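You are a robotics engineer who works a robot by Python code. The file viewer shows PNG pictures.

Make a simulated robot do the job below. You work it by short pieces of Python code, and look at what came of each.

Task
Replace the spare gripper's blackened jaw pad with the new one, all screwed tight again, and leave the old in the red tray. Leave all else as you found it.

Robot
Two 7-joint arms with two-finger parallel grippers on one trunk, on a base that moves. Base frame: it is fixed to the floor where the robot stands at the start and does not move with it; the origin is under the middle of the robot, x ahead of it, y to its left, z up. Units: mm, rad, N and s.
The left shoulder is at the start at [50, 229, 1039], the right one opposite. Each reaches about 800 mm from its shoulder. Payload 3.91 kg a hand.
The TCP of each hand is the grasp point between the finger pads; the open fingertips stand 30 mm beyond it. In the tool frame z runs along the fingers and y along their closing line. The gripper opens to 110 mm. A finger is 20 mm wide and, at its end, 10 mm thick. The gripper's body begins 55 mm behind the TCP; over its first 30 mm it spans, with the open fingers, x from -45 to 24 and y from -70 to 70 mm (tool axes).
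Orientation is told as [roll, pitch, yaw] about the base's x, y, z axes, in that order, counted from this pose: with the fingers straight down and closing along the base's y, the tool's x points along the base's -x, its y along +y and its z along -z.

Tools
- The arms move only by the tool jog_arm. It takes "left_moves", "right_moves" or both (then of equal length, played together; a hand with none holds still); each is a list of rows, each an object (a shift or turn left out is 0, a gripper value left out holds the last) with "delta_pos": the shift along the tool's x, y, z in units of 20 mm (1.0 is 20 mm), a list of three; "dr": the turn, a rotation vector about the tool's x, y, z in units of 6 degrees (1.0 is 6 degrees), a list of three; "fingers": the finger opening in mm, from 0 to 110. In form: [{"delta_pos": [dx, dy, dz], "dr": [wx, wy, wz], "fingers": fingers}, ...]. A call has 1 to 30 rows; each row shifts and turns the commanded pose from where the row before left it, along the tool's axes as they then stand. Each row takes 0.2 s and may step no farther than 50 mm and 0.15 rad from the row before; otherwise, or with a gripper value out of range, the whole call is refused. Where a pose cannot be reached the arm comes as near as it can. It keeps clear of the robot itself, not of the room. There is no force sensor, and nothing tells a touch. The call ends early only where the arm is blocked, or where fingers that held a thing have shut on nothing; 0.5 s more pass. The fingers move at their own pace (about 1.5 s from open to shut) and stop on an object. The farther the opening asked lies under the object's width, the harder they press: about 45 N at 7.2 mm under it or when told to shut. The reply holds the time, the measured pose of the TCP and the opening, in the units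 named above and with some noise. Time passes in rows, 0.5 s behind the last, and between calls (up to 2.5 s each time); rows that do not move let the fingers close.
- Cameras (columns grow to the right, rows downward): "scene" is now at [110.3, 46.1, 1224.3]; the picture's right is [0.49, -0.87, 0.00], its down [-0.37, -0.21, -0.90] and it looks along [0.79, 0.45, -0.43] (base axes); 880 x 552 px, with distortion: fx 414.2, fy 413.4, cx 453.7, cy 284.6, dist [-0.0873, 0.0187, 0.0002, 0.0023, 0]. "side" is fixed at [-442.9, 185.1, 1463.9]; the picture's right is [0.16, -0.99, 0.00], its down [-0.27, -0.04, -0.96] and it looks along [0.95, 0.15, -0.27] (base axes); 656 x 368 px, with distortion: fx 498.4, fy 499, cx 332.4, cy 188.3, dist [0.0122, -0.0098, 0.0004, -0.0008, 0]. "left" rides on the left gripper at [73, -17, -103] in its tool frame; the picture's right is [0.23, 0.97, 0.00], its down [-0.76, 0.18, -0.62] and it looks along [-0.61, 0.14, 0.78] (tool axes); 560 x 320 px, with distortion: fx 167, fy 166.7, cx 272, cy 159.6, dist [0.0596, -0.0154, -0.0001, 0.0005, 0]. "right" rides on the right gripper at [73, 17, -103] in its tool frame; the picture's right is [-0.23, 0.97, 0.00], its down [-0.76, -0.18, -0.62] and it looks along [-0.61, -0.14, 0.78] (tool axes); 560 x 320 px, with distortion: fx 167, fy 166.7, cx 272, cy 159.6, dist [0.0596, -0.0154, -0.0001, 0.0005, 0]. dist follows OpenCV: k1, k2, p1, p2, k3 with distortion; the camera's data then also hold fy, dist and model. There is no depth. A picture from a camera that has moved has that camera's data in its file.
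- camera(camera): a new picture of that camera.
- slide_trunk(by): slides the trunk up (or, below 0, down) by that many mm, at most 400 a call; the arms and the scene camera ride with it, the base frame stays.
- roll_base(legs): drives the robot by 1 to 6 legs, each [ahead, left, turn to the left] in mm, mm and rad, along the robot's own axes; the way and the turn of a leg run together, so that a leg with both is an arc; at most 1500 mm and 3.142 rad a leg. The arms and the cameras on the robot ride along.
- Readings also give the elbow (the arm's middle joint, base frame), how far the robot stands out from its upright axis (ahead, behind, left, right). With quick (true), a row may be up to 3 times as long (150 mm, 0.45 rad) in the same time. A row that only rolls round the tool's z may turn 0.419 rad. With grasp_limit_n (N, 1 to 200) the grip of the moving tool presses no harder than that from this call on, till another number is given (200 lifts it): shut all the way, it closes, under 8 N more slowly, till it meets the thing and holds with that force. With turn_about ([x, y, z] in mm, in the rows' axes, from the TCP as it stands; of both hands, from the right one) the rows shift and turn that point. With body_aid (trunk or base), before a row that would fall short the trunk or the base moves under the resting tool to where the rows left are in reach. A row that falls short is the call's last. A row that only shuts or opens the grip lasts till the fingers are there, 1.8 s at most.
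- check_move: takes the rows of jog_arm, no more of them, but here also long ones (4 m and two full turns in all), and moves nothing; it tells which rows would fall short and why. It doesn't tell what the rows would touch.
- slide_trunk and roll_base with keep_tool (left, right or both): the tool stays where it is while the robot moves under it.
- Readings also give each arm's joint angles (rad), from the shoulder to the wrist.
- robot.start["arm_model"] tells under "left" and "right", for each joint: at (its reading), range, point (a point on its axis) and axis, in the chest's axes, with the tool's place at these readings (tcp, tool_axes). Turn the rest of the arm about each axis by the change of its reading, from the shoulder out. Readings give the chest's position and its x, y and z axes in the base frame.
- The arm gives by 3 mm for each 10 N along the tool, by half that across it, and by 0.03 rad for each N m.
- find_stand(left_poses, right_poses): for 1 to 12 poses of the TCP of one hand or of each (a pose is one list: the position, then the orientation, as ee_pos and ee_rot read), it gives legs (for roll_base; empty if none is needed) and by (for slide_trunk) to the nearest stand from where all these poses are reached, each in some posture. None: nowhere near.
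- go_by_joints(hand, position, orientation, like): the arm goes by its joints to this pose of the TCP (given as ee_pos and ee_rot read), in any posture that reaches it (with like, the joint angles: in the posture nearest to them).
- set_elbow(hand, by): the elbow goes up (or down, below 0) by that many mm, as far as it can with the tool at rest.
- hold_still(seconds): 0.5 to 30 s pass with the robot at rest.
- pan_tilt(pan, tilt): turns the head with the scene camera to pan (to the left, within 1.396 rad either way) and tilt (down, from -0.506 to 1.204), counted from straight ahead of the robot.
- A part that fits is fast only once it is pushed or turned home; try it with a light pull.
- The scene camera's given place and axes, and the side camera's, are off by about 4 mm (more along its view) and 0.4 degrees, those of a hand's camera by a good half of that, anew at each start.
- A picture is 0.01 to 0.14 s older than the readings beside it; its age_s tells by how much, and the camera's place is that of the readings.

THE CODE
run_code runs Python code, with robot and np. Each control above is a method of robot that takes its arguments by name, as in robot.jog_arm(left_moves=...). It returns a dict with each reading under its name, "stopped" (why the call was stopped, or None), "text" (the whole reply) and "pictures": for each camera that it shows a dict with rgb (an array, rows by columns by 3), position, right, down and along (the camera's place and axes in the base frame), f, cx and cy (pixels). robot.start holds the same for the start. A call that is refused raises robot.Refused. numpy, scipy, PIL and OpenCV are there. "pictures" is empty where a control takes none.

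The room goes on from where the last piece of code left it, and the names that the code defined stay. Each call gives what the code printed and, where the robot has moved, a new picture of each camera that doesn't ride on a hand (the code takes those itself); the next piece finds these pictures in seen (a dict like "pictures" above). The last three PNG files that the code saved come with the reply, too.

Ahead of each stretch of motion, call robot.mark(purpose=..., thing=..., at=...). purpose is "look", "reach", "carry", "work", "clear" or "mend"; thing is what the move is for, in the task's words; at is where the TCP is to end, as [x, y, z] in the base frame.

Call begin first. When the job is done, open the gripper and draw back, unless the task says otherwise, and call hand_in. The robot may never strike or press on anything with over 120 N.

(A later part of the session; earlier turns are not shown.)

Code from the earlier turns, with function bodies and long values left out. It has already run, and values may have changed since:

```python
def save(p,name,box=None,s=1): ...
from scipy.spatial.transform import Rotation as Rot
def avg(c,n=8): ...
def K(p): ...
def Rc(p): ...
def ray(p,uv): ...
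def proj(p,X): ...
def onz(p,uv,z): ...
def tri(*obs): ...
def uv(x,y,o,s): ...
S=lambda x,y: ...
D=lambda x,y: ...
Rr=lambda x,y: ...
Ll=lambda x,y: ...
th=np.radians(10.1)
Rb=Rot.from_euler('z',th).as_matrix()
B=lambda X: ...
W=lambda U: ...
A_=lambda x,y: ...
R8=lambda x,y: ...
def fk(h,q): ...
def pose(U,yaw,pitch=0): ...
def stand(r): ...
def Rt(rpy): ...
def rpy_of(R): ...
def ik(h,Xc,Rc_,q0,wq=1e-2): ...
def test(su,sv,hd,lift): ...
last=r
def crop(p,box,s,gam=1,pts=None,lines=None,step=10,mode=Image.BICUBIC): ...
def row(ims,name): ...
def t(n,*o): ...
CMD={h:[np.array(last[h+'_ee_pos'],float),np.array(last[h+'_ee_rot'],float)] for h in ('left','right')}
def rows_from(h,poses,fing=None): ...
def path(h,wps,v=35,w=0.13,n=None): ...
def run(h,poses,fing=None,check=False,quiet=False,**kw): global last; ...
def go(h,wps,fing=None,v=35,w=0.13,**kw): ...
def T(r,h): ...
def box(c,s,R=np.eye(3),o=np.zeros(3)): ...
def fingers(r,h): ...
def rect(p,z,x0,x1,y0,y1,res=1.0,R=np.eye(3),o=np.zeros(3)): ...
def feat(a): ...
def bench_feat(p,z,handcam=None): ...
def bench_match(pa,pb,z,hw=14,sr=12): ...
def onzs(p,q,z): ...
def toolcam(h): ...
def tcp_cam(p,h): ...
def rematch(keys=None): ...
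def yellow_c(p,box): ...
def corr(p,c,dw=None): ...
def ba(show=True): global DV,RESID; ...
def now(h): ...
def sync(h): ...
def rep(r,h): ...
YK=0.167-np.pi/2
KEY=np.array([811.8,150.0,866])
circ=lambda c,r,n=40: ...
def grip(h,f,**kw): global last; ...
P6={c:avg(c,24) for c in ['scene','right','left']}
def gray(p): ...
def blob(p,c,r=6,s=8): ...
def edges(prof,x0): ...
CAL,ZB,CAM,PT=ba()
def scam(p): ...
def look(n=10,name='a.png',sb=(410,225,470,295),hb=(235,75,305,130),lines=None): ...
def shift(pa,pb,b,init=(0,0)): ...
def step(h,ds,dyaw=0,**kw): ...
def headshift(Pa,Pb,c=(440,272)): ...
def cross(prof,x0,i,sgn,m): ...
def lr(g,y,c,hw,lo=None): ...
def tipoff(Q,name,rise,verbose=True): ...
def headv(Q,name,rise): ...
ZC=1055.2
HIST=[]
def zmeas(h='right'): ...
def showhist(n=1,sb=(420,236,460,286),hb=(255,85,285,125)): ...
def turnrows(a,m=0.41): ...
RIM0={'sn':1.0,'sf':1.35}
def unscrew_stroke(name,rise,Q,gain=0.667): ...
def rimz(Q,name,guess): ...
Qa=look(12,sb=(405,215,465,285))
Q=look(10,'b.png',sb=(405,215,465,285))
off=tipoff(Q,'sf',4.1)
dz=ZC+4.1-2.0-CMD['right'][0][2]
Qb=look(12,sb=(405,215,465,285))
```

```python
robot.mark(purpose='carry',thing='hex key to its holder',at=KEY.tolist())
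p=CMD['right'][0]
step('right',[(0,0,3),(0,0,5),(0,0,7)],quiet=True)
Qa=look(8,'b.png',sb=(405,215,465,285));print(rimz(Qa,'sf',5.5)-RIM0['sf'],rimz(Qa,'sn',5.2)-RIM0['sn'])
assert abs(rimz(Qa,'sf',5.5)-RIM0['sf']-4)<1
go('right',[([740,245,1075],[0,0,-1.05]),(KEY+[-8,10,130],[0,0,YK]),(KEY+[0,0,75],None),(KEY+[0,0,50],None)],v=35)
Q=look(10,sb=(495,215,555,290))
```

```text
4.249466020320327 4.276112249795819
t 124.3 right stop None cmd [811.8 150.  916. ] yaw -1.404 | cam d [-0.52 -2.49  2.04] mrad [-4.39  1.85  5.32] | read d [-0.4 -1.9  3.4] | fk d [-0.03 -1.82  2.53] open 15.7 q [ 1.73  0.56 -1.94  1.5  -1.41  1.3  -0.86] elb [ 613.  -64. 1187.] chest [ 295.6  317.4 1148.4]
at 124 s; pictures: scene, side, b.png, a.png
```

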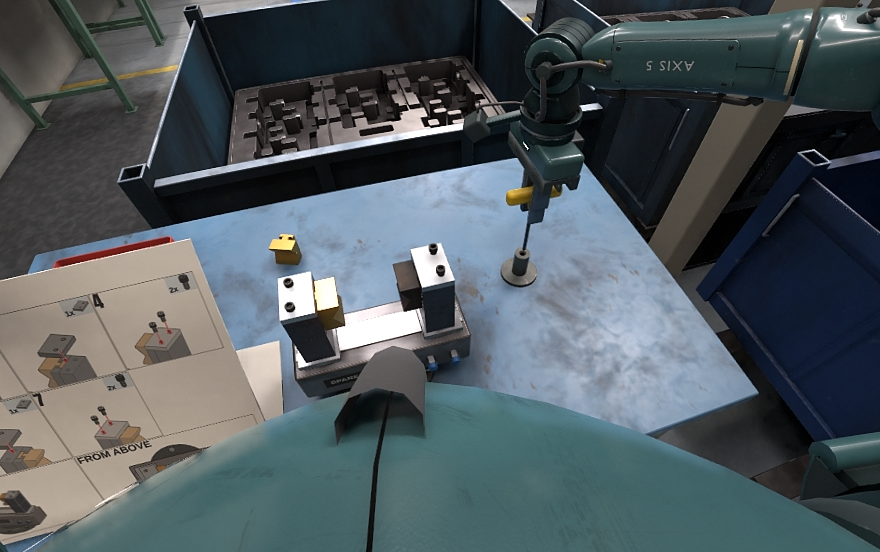

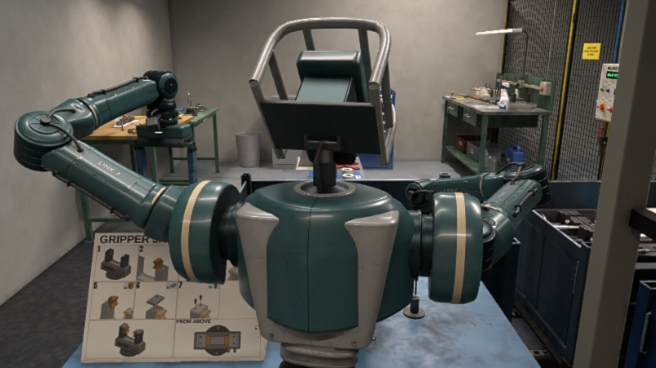

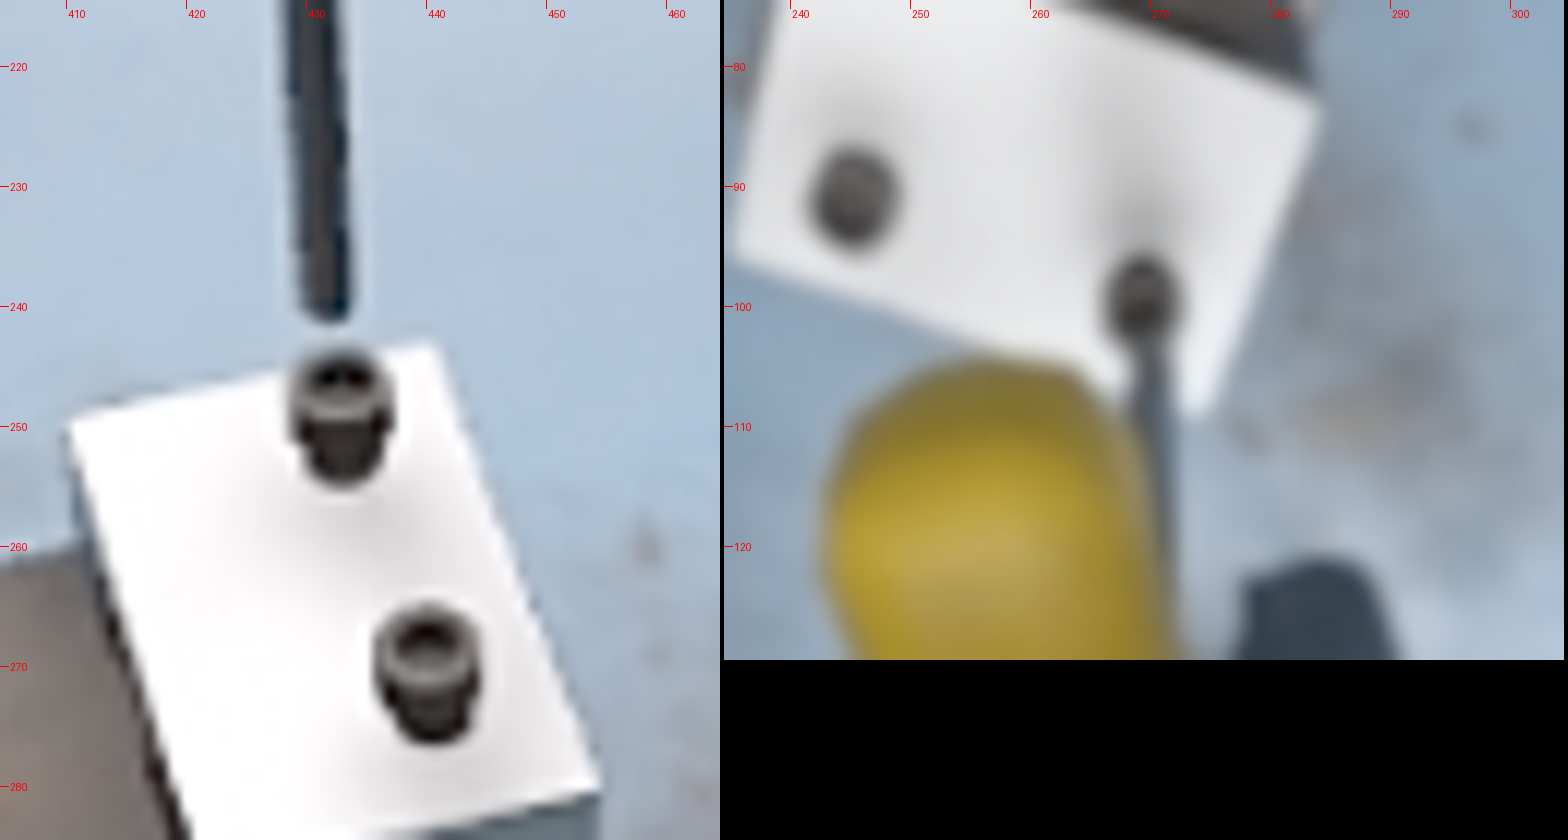

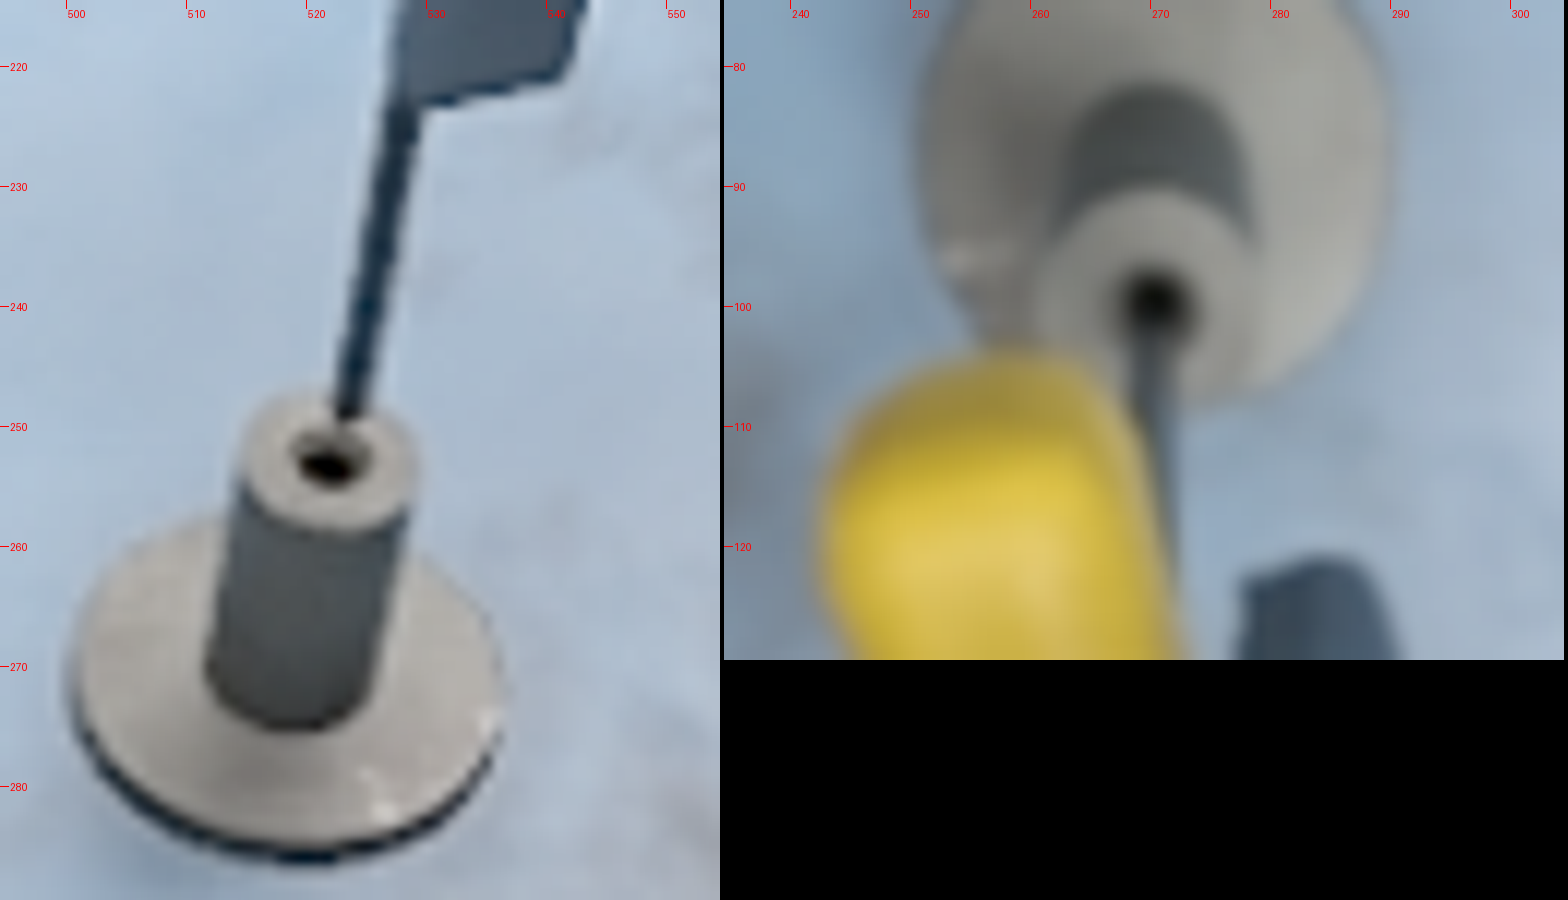

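```python
go('right',[(KEY+[0,1.3,40],None),(KEY+[0,1.6,0],None)],v=14)
KEY2=CMD['right'][0].copy()
Qk={c:avg(c,6) for c in ['scene','right']}
row([crop(Qk['scene'],(480,170,580,295),7,0.7),crop(Qk['right'],(215,45,335,215),5,0.7)],'a.png')
s2,r2c,r6c=CAM['s2'],CAM['r2'],CAM['r6']
c=[t('c1',(s2,(409.5,249)),(r2c,(261.3,77.2))),t('c2',(s2,(440,242.2)),(r2c,(244.2,85.8)),(r6c,(237,91.6))),t('c3',(s2,(454.4,280)),(r2c,(228,53.2))),t('c4',(s2,(421.3,287.6)),(r2c,(246.4,43)),(r6c,(280,113.8)))]
c=np.array(c);print(c@Rb,B(PT['sn']),B(PT['sf']),B(PT['ln']),B(PT['lf']))
print(B(t('pad far',(s2,(391.7,264)),(r2c,(270,65.5)))),B(t('pad near',(s2,(399.6,291.2)),(r2c,(260.3,41.3)))))
d=(PT['ln']+PT['lf']-PT['sn']-PT['sf']);print(np.arctan2(d[1],d[0])-np.pi/2,th)
```

```text
t 125.9 right stop None cmd [811.8 151.6 866. ] yaw -1.404 | cam d [ 0.3  -2.16  2.42] mrad [-4.2   1.28  4.83] | read d [-1.2 -1.9  2.1] | fk d [ 0.02 -2.42  1.68] open 15.7 q [ 1.64  0.53 -1.97  1.46 -1.47  1.22 -0.85] elb [ 619.  -56. 1161.] chest [ 295.6  317.4 1148.4]
c1 [709.   320.17 950.66] [0.6, 0.6]
c2 [714.88 284.61 951.49] [0.3, 0.6, 0.4]
c3 [659.28 275.14 951.55] [0.0, 0.0]
c4 [653.81 310.49 950.67] [0.3, 0.6, 0.4]
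[[754.16 190.87 950.66]
 [753.72 154.83 951.49]
 [697.31 155.26 951.55]
 [698.12 191.02 950.67]] [709.67 167.19 953.97] [741.44 167.16 954.02] [710.63 324.61 953.93] [742.43 324.46 953.97]
pad far [695.41 340.84 943.8 ] [0.2, 0.2]
pad near [656.96 333.5  943.92] [0.2, 0.2]
[744.4  213.61 943.8 ] [705.27 213.12 943.92]
0.17007077773913437 0.17627825445142728
at 126 s; pictures: scene, side, a.png
```

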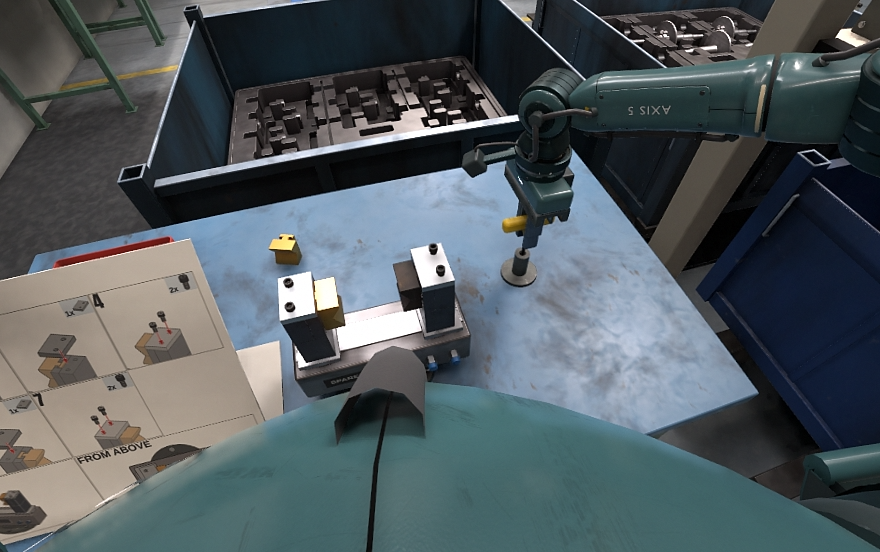

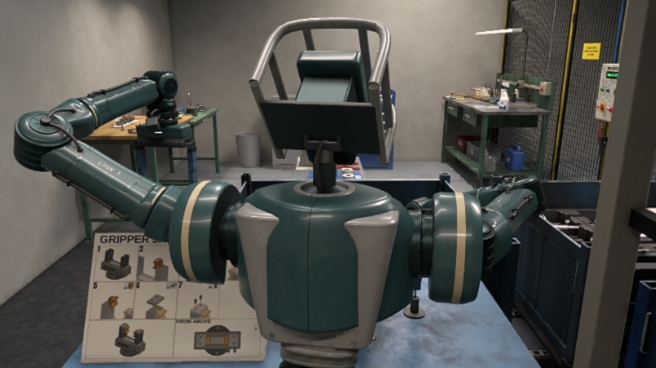

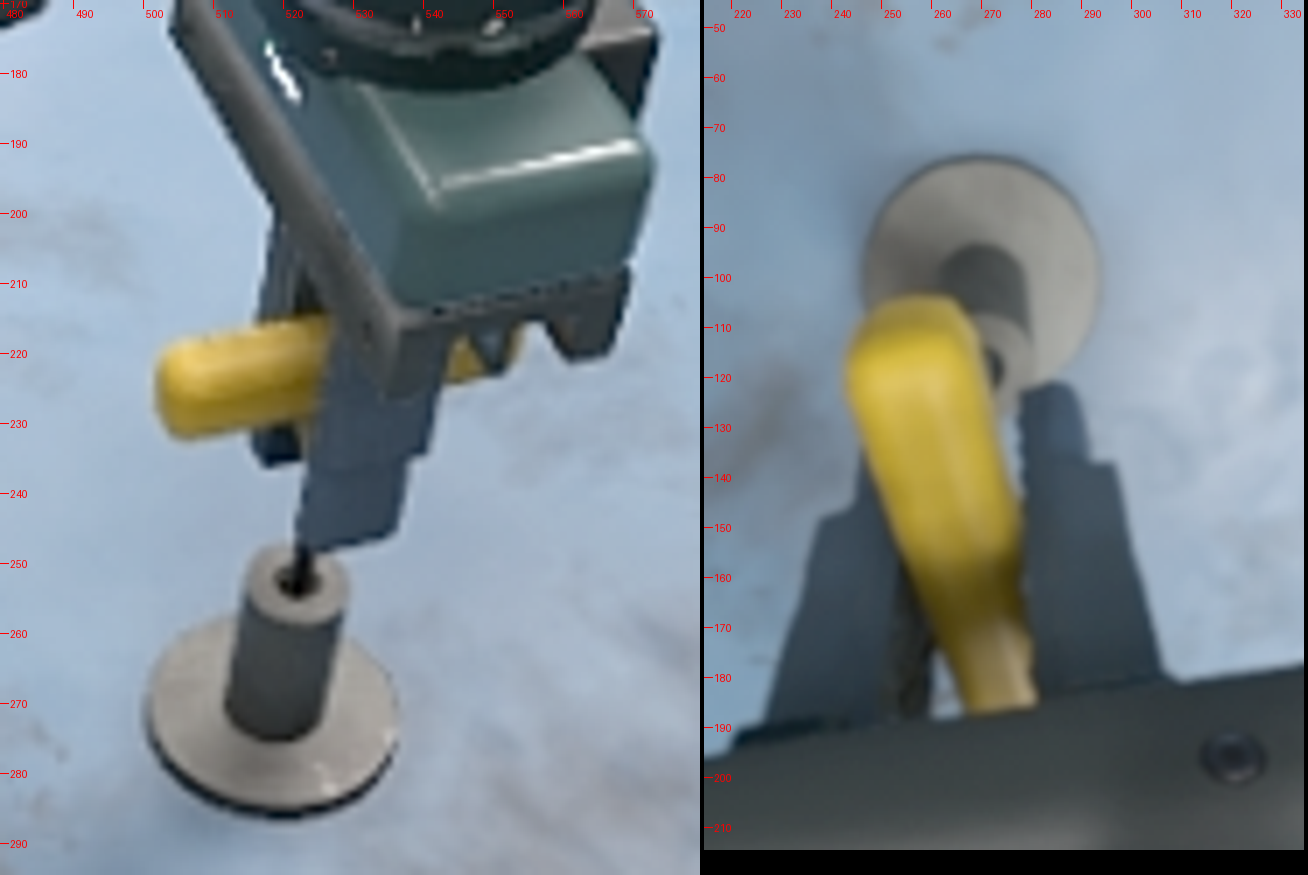

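```python
tj=0.171;Rj=Rot.from_euler('z',tj).as_matrix();OJ=(PT['sn']+PT['sf'])/2+Rj@[0,6,0];OJ[2]=0
J=lambda a:OJ+np.array(a,float)@Rj.T
Ji=lambda X:(np.array(X,float)-OJ)@Rj
YJ=tj-np.pi/2;OFFR=np.array([-0.45,1.7,-2.5])
robot.mark(purpose='clear',thing='hex key',at=(KEY2+[0,0,70]).tolist())
grip('right',34)
PL=J([0,0,975.5])+OFFR
robot.mark(purpose='reach',thing='cap plate',at=PL.tolist())
ps=path('right',[(KEY2+[0,0,60],None),(KEY2+[-15,15,120],None),(PL+[15,-15,50],[0,0,YJ-0.004]),(PL+[0,0,25],None),(PL,None)],v=30)
run('right',ps,[34]*3+[72]*(len(ps)-3))
def hand_lines(Q,h):
    o,R=tcp_cam(Q[h],h);w=last[h+'_opening']/2;return box([0,w+5,15],[20,10,30],R,o)+box([0,-w-5,15],[20,10,30],R,o)
Q={c:avg(c,12) for c in ['scene','right']};QP0=Q
L=hand_lines(Q,'right')+box([0,0,947.5],[56,36,7],Rj,OJ)
row([crop(scam(Q['scene']),(395,225,470,310),10,0.6),crop(scam(Q['scene']),(395,225,470,310),10,0.6,lines=L)],'a.png')
crop(corr(Q['right'],CAL['right']),(200,75,340,185),10,0.7,lines=L).save('b.png')
```

```text
t 126.4 right stop None cmd [811.8 151.6 866. ] yaw -1.404 | cam d [ 0.42 -2.16  2.42] mrad [-4.21  1.2   4.91] | read d [-1.1 -1.9  2.2] | fk d [ 0.3  -1.79  2.27] open 33.9 q [ 1.64  0.53 -1.97  1.46 -1.47  1.22 -0.85] elb [ 619.  -56. 1161.] chest [ 295.6  317.5 1148.4]
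t 130.0 right stop None cmd [683.52 299.44 973.  ] yaw -1.404 | cam d [ 0.34 -3.41  1.35] mrad [-3.28 -0.24  6.19] | read d [-0.22 -2.94  2.6 ] | fk d [-0.14 -1.67  1.74] open 71.8 q [ 1.88  0.31 -1.85  1.85 -1.33  1.32 -0.28] elb [ 630.    9. 1237.] chest [ 295.7  318.7 1147.8]
at 130 s; pictures: scene, side, a.png, b.png
```

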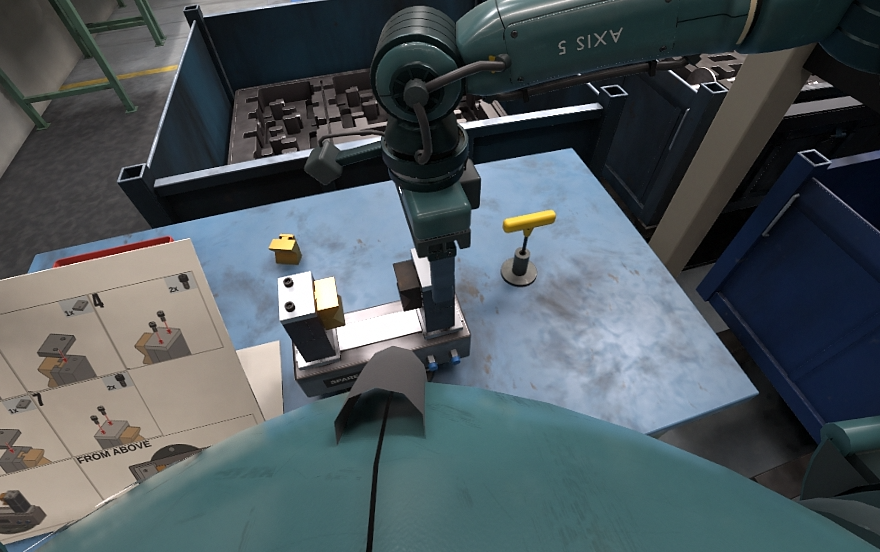

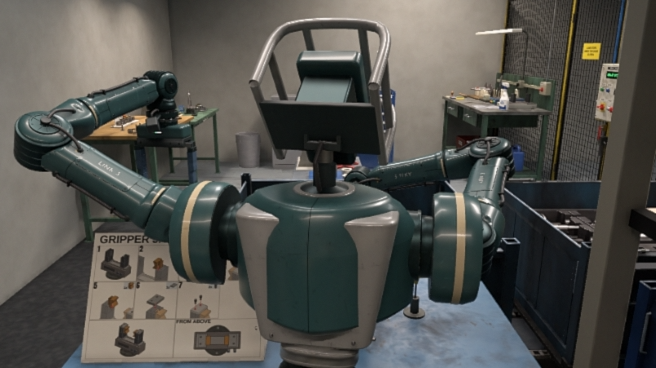

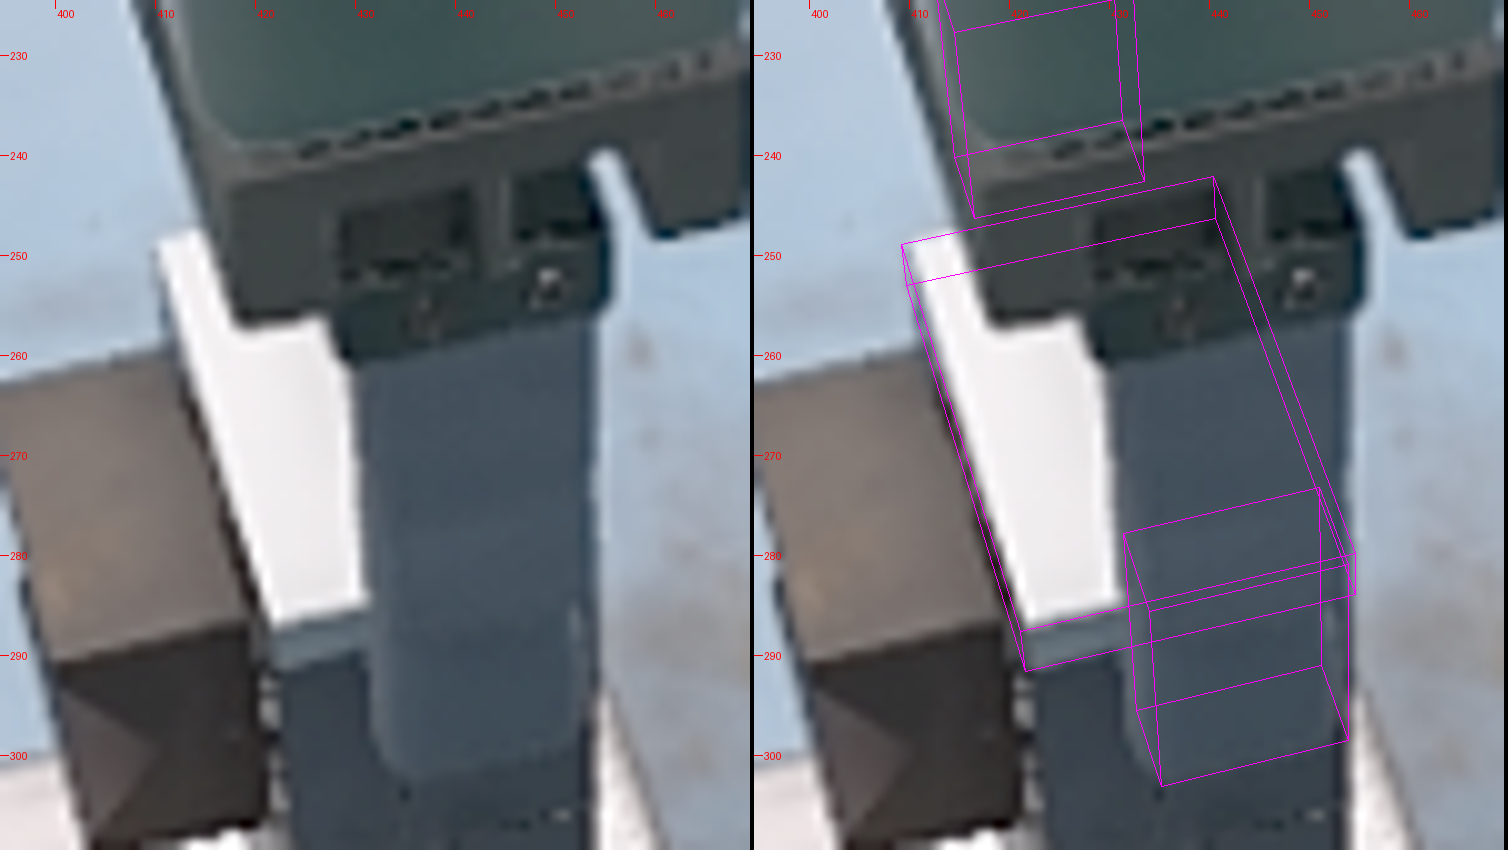

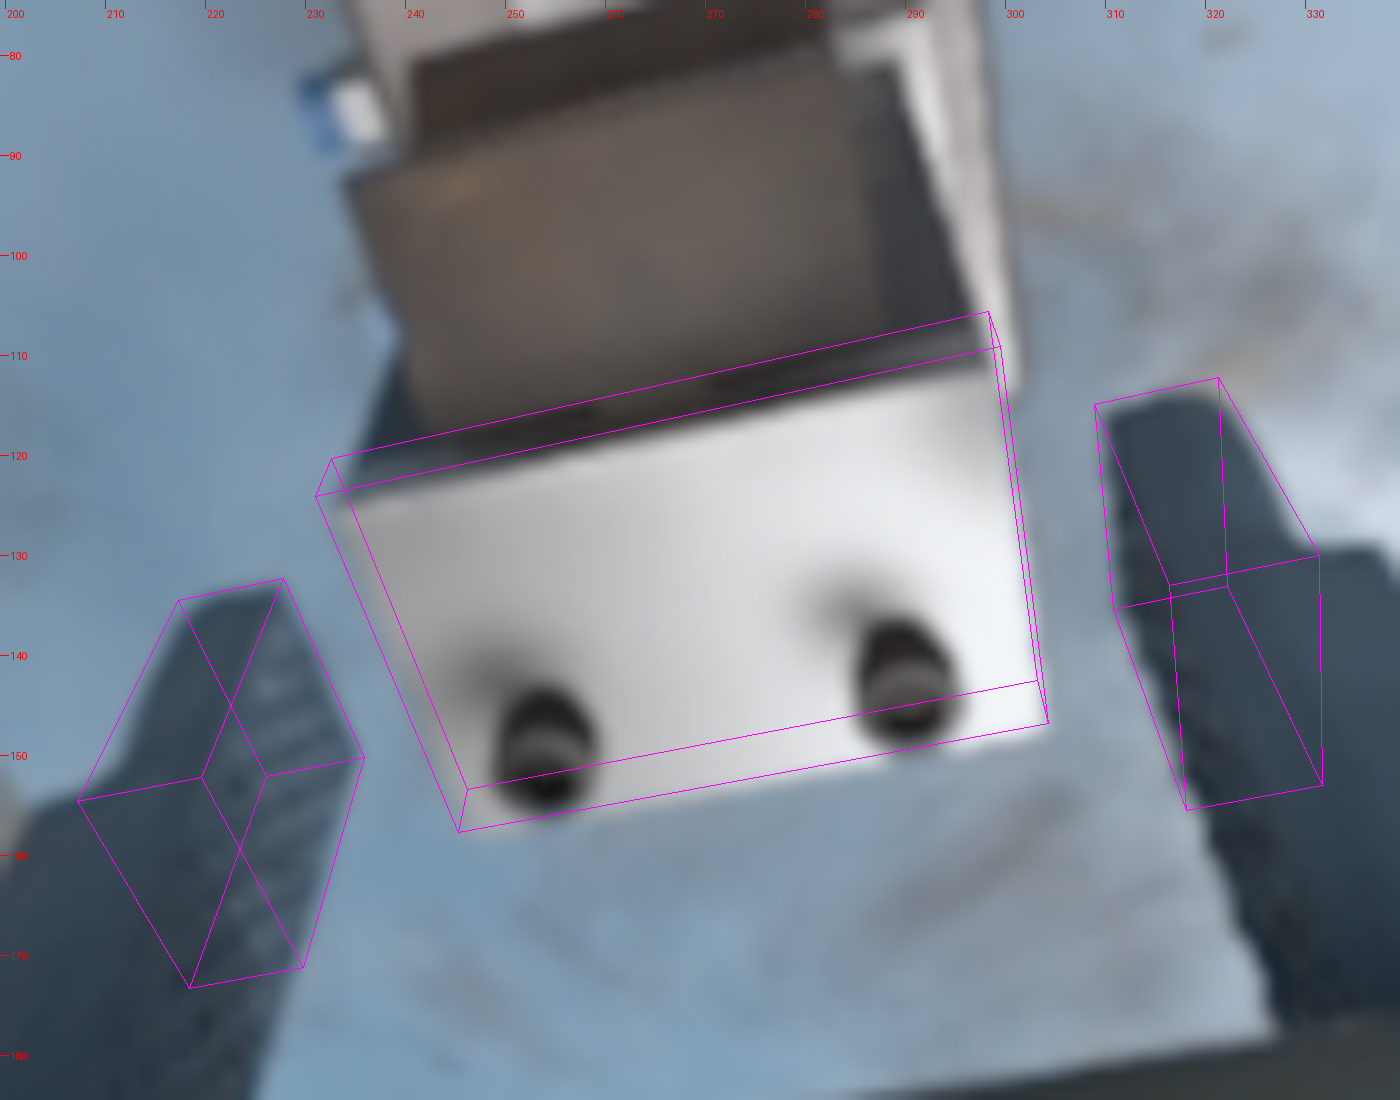

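```python
step('right',[(0,0,0.8)],fing=62,quiet=True)
grip('right',0,grasp_limit_n=25)
PLG=[CMD['right'][0].copy(),CMD['right'][1].copy()]
QP1={c:avg(c,12) for c in ['scene','right']}
robot.mark(purpose='carry',thing='cap plate with its screws',at=(PL+[0,0,40]).tolist())
step('right',[(0,0,1.5),(0,0,2),(0,0,2),(0,0,2)])
QP2={c:avg(c,12) for c in ['scene','right']}
row([crop(q['scene'],(395,225,470,310),10,0.6) for q in(QP1,QP2)],'a.png')
row([crop(q['right'],(215,75,325,175),7,0.7) for q in(QP1,QP2)],'b.png')
```

```text
t 131.5 right stop None cmd [683.52 299.44 973.8 ] yaw -1.404 | cam d [ 0.7  -1.6   0.91] mrad [-4.22 -1.67  5.09] | read d [ 0.68 -3.04  1.7 ] | fk d [ 0.44 -1.48  1.72] open 55.9 q [ 1.88  0.31 -1.85  1.84 -1.33  1.32 -0.29] elb [ 630.    9. 1237.] chest [ 295.7  318.7 1147.8]
t 132.6 right stop None cmd [683.52 299.44 981.3 ] yaw -1.404 | cam d [ 1.11 -2.27  3.04] mrad [-5.85 -0.27  5.85] | read d [ 0.98 -2.24  4.5 ] | fk d [ 1.1  -1.29  2.23] open 55.9 q [ 1.9   0.31 -1.84  1.84 -1.31  1.34 -0.29] elb [ 627.    7. 1241.] chest [ 295.8  318.7 1147.8]
at 133 s; pictures: scene, side, a.png, b.png
```

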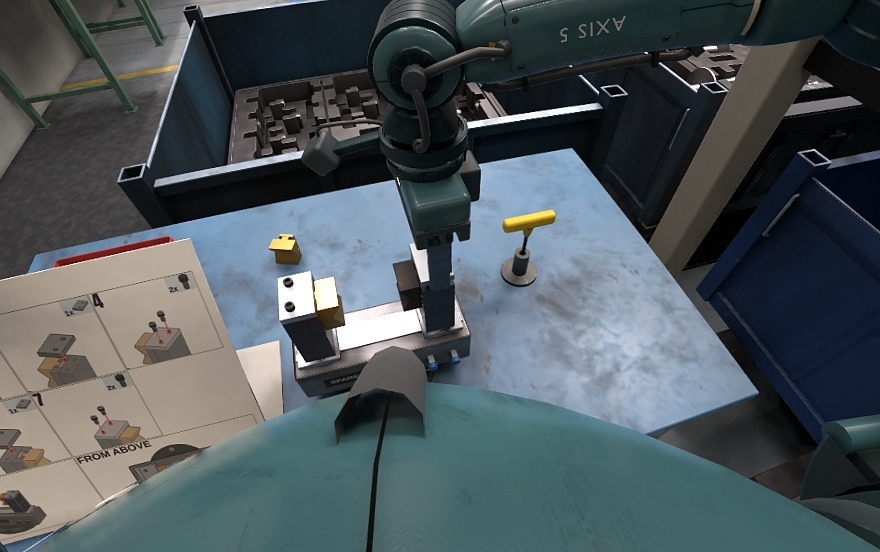

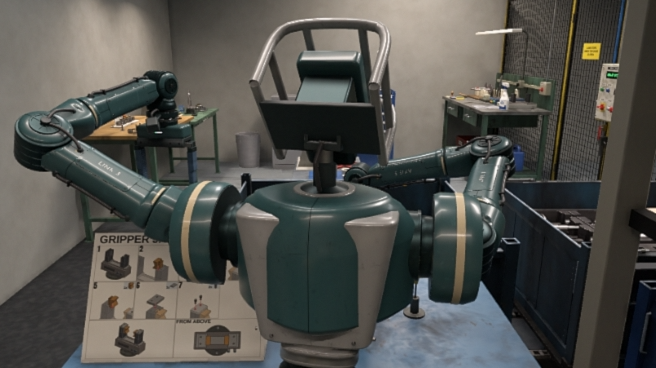

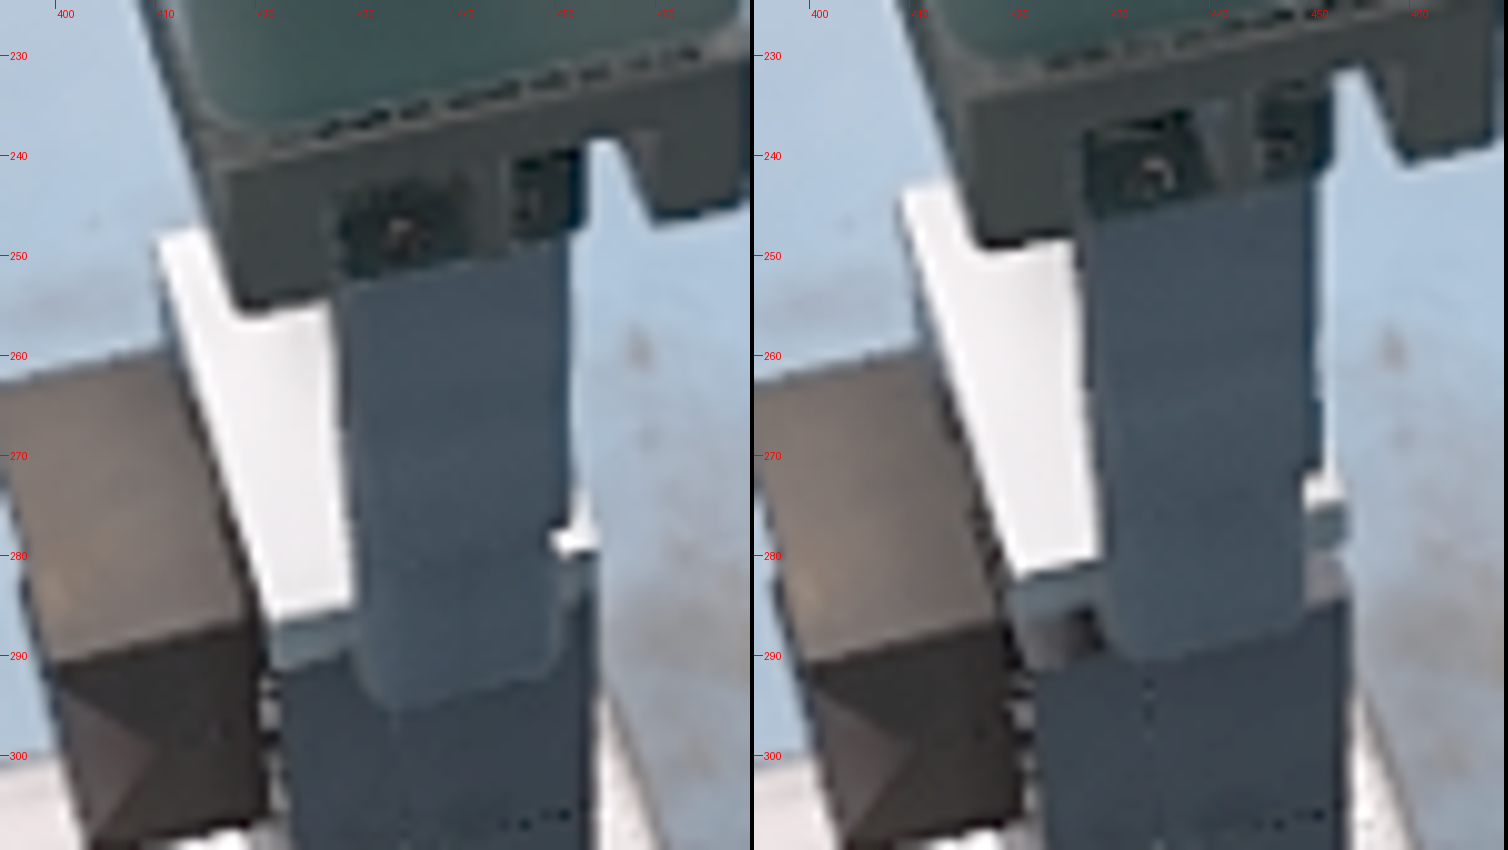

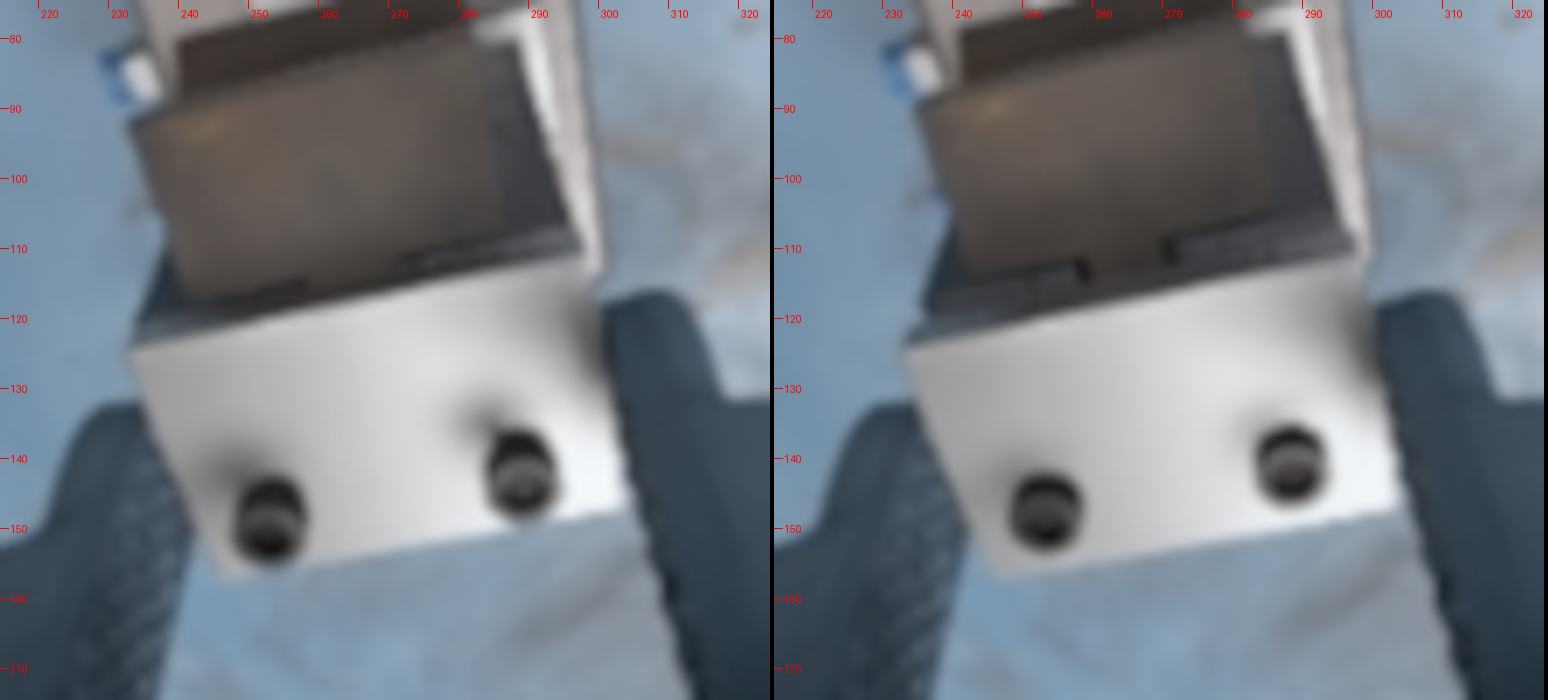

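```python
p=CMD['right'][0].copy()
PARK=J([0,-195,1005])
robot.mark(purpose='carry',thing='cap plate with its screws',at=PARK.tolist())
step('right',[(0,0,3),(0,0,5),(0,0,5)],quiet=True)
QP3={c:avg(c,12) for c in ['scene','right']};rep(last,'right')
assert np.abs(shift(QP2['right'],QP3['right'],(245,130,298,152))).max()<0.7
go('right',[(p+[3,-18,24],None),(PARK,None)],v=30)
Q={c:avg(c,24) for c in ['scene','right','left']};QJ=Q
row([crop(Q['scene'],(385,235,465,320),11,0.5),crop(Q['right'],(215,75,325,175),6,0.7)],'a.png')
row([crop(QP3['scene'],(395,215,470,310),9,0.6),crop(QP3['right'],(215,65,325,175),8,0.6)],'b.png')
sync('left');print(CMD['left'])
go('left',[(J([0,200,1150]),[0,0,-0.9]),(J([0,30,1050]),[0,0,YJ]),(J([0,30,945]),None)],check=True,v=40)
def chest(r=None):
    r=r or last;return np.array(r['chest position']),np.array(r['chest axes']).T
def ikw(h,X,e,q0,wq=1e-2):
    C,R=chest();return ik(h,R.T@(np.array(X)-C),R.T@Rt(e),np.array(q0,float),wq)
def fkw(h,q):
    C,R=chest();p,Rr_,pts=fk(h,q);return C+R@p,R@Rr_,C+pts@R.T
q0=np.array(last['left_joint angles'])
q1,e=ikw('left',J([0,40,1100]),[0,0,YJ],[1.9,.3,-1.7,1.8,1.9,-1.5,.15]);print(q1,e)
for s in np.linspace(0,1,11):
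    p,R,pts=fkw('left',q0+(q1-q0)*s);print(B(p).round(),rpy_of(R),'elb',B(pts[3]).round())
```

```text
t 133.5 right stop None cmd [683.52 299.44 994.3 ] yaw -1.404 | cam d [ 0.93 -2.2   2.48] mrad [-5.15 -1.82  5.2 ] | read d [ 0.58 -2.84  3.4 ] | fk d [ 0.88 -1.21  2.88] open 55.9 q [ 1.92  0.31 -1.82  1.84 -1.29  1.36 -0.3 ] elb [ 626.    8. 1243.] chest [ 295.7  318.7 1147.8]
t 135.7 right stop None cmd [ 717.16  105.58 1005.  ] yaw -1.404 | cam d [-0.99 -2.67  2.06] mrad [-3.51 -1.74  5.54] | read d [-0.96 -3.68  2.  ] | fk d [-1.7  -3.72  4.07] open 55.9 q [ 1.98  0.87 -1.91  1.95 -1.34  1.46 -0.74] elb [ 539. -140. 1230.] chest [ 294.7  317.1 1151. ]
[array([ 607.42,  734.82, 1194.  ]), array([-0.  , -0.  , -0.01])]
19 left hand would fall short: row 12, 13, 14, 15, 18 (row 12: joint 2 at its end (1 is at the shoulder); short by 22.0 mm and 0.052 rad; another posture of the arm reaches the last pose; with body_aid the robot looks for a place from which the rows are in reach)
[ 2.    0.35 -1.6   1.78  1.98 -1.6   0.04] 0.000968714946966103
[ 726.  617. 1196.] [ 0.   -0.   -0.01] elb [ 465.  743. 1308.]
[ 732.  628. 1164.] [-0.18 -0.04 -0.01] elb [ 465.  768. 1255.]
[ 745.  616. 1131.] [-0.34 -0.09 -0.06] elb [ 482.  779. 1203.]
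[ 763.  582. 1105.] [-0.47 -0.13 -0.15] elb [ 513.  778. 1159.]
[ 780.  531. 1090.] [-0.55 -0.18 -0.28] elb [ 554.  763. 1128.]
[ 790.  469. 1087.] [-0.58 -0.24 -0.44] elb [ 601.  737. 1114.]
[ 791.  403. 1092.] [-0.55 -0.28 -0.64] elb [ 648.  702. 1118.]
[ 780.  340. 1100.] [-0.46 -0.29 -0.85] elb [ 688.  660. 1140.]
[ 762.  284. 1105.] [-0.32 -0.25 -1.07] elb [ 715.  613. 1177.]
[ 741.  241. 1105.] [-0.17 -0.15 -1.26] elb [ 727.  563. 1223.]
[ 726.  213. 1100.] [ 0.  -0.  -1.4] elb [ 721.  513. 1273.]
at 136 s; pictures: scene, side, a.png, b.png
```

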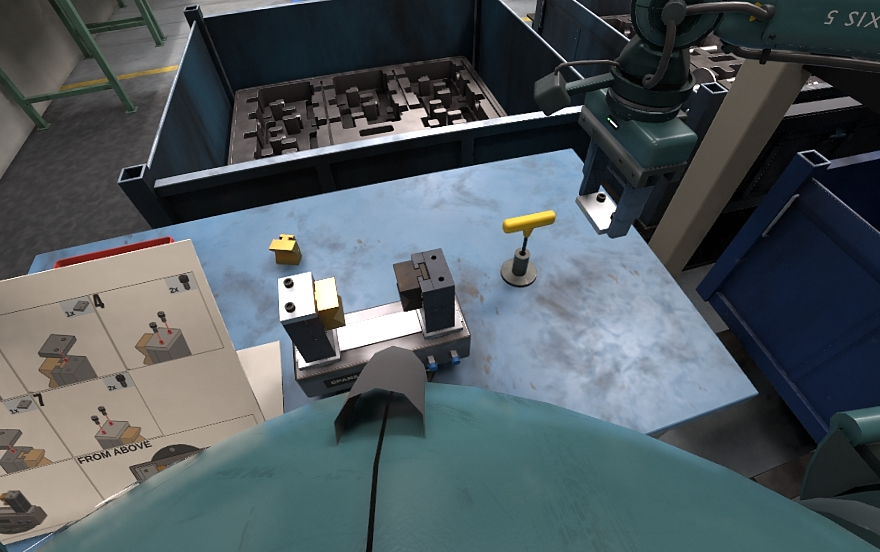

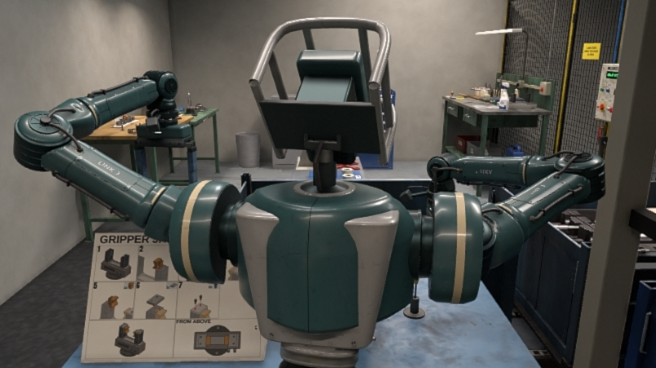

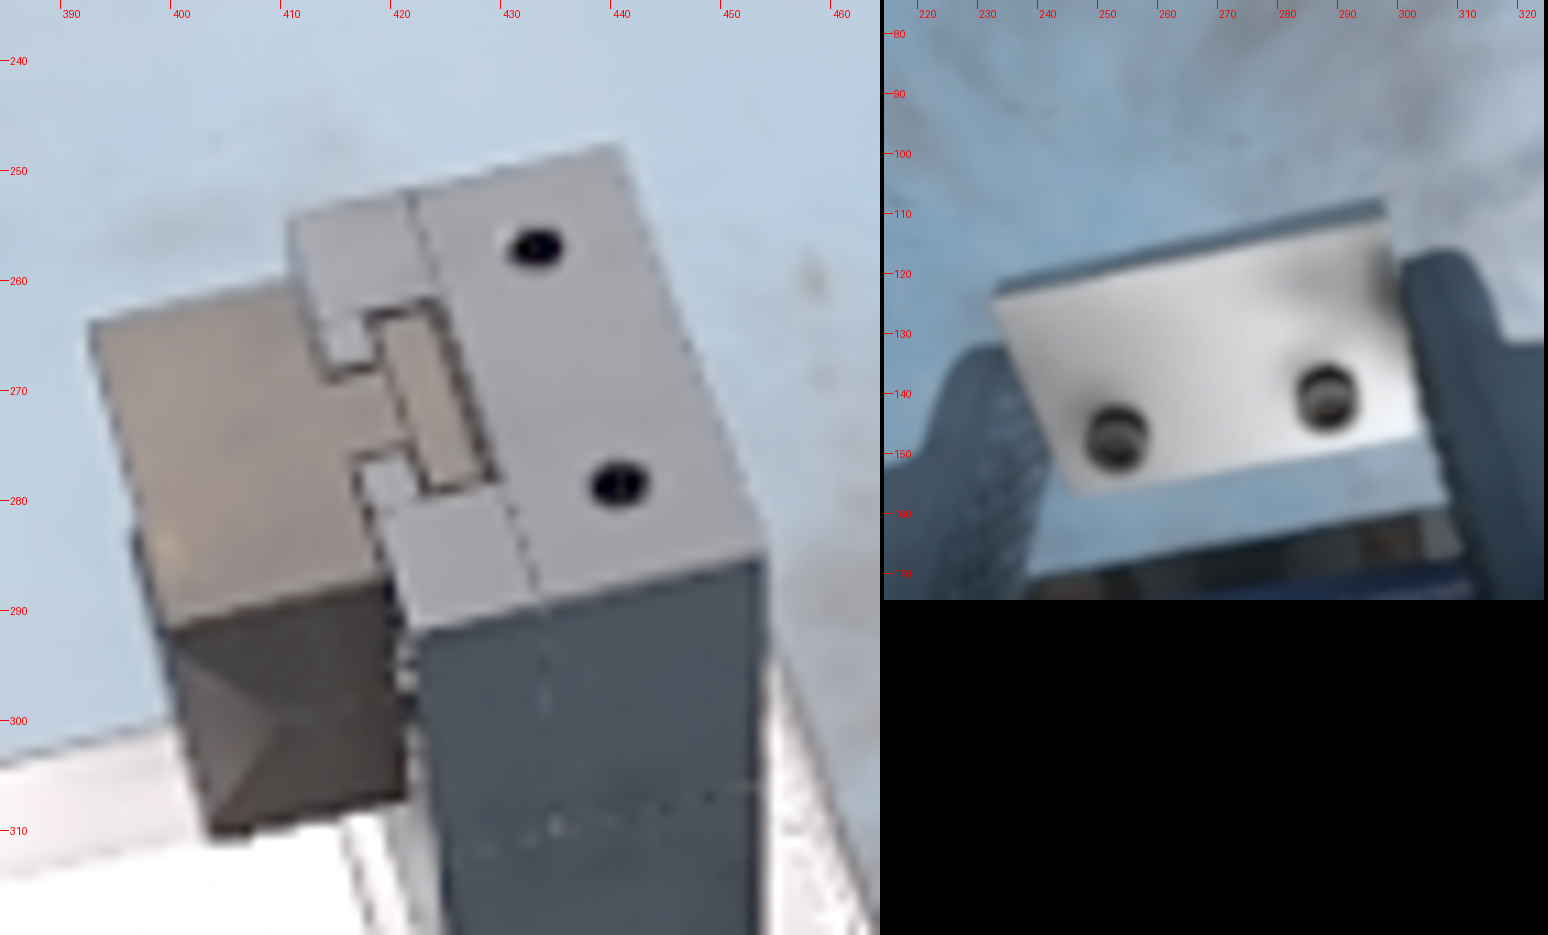

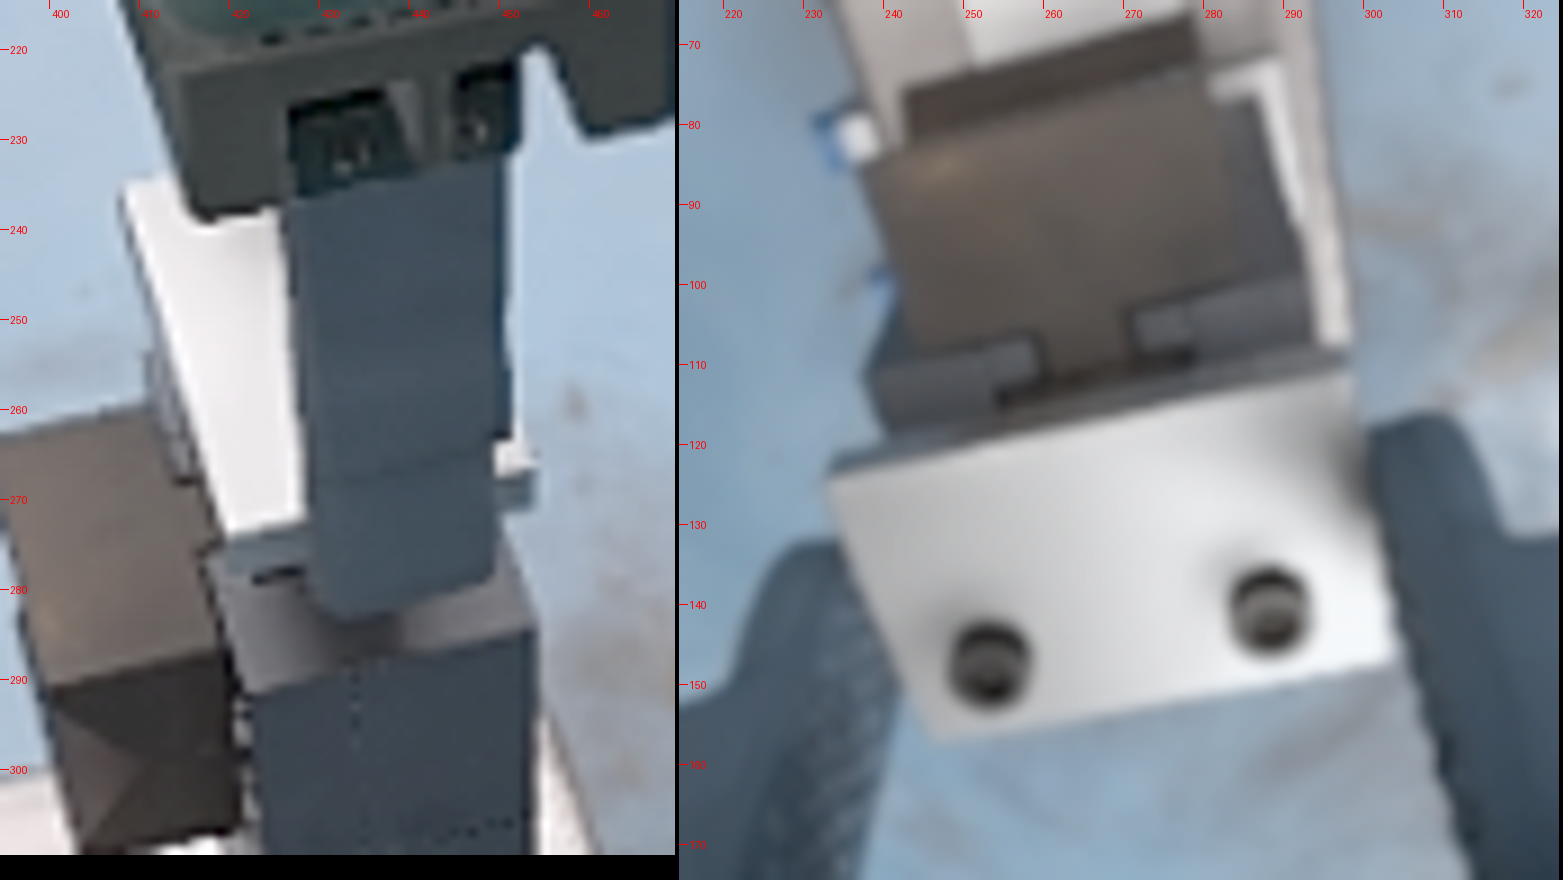

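```python
l2=CAM['l2'];ctr=t('card tr',(l2,uv(336,252,(0,0),2.5)),(CAM['s2'],uv(342,430,(0,0),1.8)),(CAM['r2'],uv(1023,60,(0,0),2.5)));ctl=onz(l2,uv(977,285,(0,0),2.5),ctr[2]);print(B(ctr),B(ctl))
tr=[t('tray',(l2,uv(*a,(0,0),2.5)),(CAM['r2'],uv(*b,(0,0),2.5))) for a,b in(((636,293),(1058,124)),((636,396),(1050,259)),((786,300),(1327,21)),((768,398),(1278,184)))];print([B(x) for x in tr])
cb=W([612,400,757])-ctr
CARD=np.array([ctr+(ctl-ctr)*a+cb*b for a in np.linspace(0,1,42) for b in np.linspace(0,1,30)])
def segd(P,a,b):
    s=np.clip((P-a)@(b-a)/((b-a)@(b-a)),0,1);return np.linalg.norm(P-a-s[:,None]*(b-a),axis=1).min()
def boxd(P,p,R,lo,hi):
    L=(P-p)@R;return np.linalg.norm(np.maximum(0,np.maximum(np.array(lo)-L,L-np.array(hi))),axis=1).min()
def clear(q,op=110,h='left',P=None):
    P=CARD if P is None else P
    p,R,pts=fkw(h,q)
    return np.array([segd(P,pts[1],pts[3])-55,np.linalg.norm(P-pts[3],axis=1).min()-75,segd(P,pts[4]+(pts[4]-pts[5])*.3,pts[5])-50,min(segd(P,pts[5],p-R[:,2]*110)-48,boxd(P,p,R,[-70,-85,-125],[28,85,-52]),boxd(P,p,R,[0,-50,-170],[115,20,-85])),boxd(P,p,R,[-11,-op/2-17,-55],[11,op/2+17,30])]).round()
for z in (1100,1130,1160):
    q1,e=ikw('left',J([0,60,z]),[0,0,YJ],[2.1,.3,-1.8,1.8,2.0,-1.45,.15]);print(z,q1,e,fkw('left',q1)[2][3])
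    print(np.min([clear(q0+(q1-q0)*s) for s in np.linspace(0,1,31)],0))
row([crop(scam(QJ['scene']),(260,225,315,275),14),crop(P6['right'],(175,140,205,170),22)],'a.png')
```

```text
card tr [ 682.1   523.27 1021.35] [1.9, 1.6, 0.5]
[ 763.29  395.55 1021.35] [ 764.15  816.87 1021.35]
tray [781.19 711.57 779.8 ] [3.8, 3.8]
tray [927.55 735.02 798.86] [3.6, 3.6]
tray [745.46 902.73 795.09] [7.6, 7.6]
tray [893.81 932.5  798.23] [1.2, 1.2]
[array([893.87, 563.55, 779.8 ]), array([1042.07,  560.96,  798.86]), array([892.22, 758.01, 795.09]), array([1043.48,  761.3 ,  798.23])]
1100 [ 2.11  0.41 -1.73  1.84  2.07 -1.51 -0.02] 0.0010376253530543567 [ 599.85  648.17 1299.39]
[101.  81. 100.  75.  27.]
1130 [ 2.15  0.4  -1.7   1.79  2.11 -1.57 -0.04] 0.0013416756649081883 [ 594.04  646.6  1309.89]
[105.  85. 105.  83.  34.]
1160 [ 2.19  0.39 -1.66  1.73  2.16 -1.63 -0.06] 0.0017797882424104127 [ 588.4   643.61 1320.1 ]
[108.  88. 108.  91.  40.]
at 136 s; pictures: a.png
```

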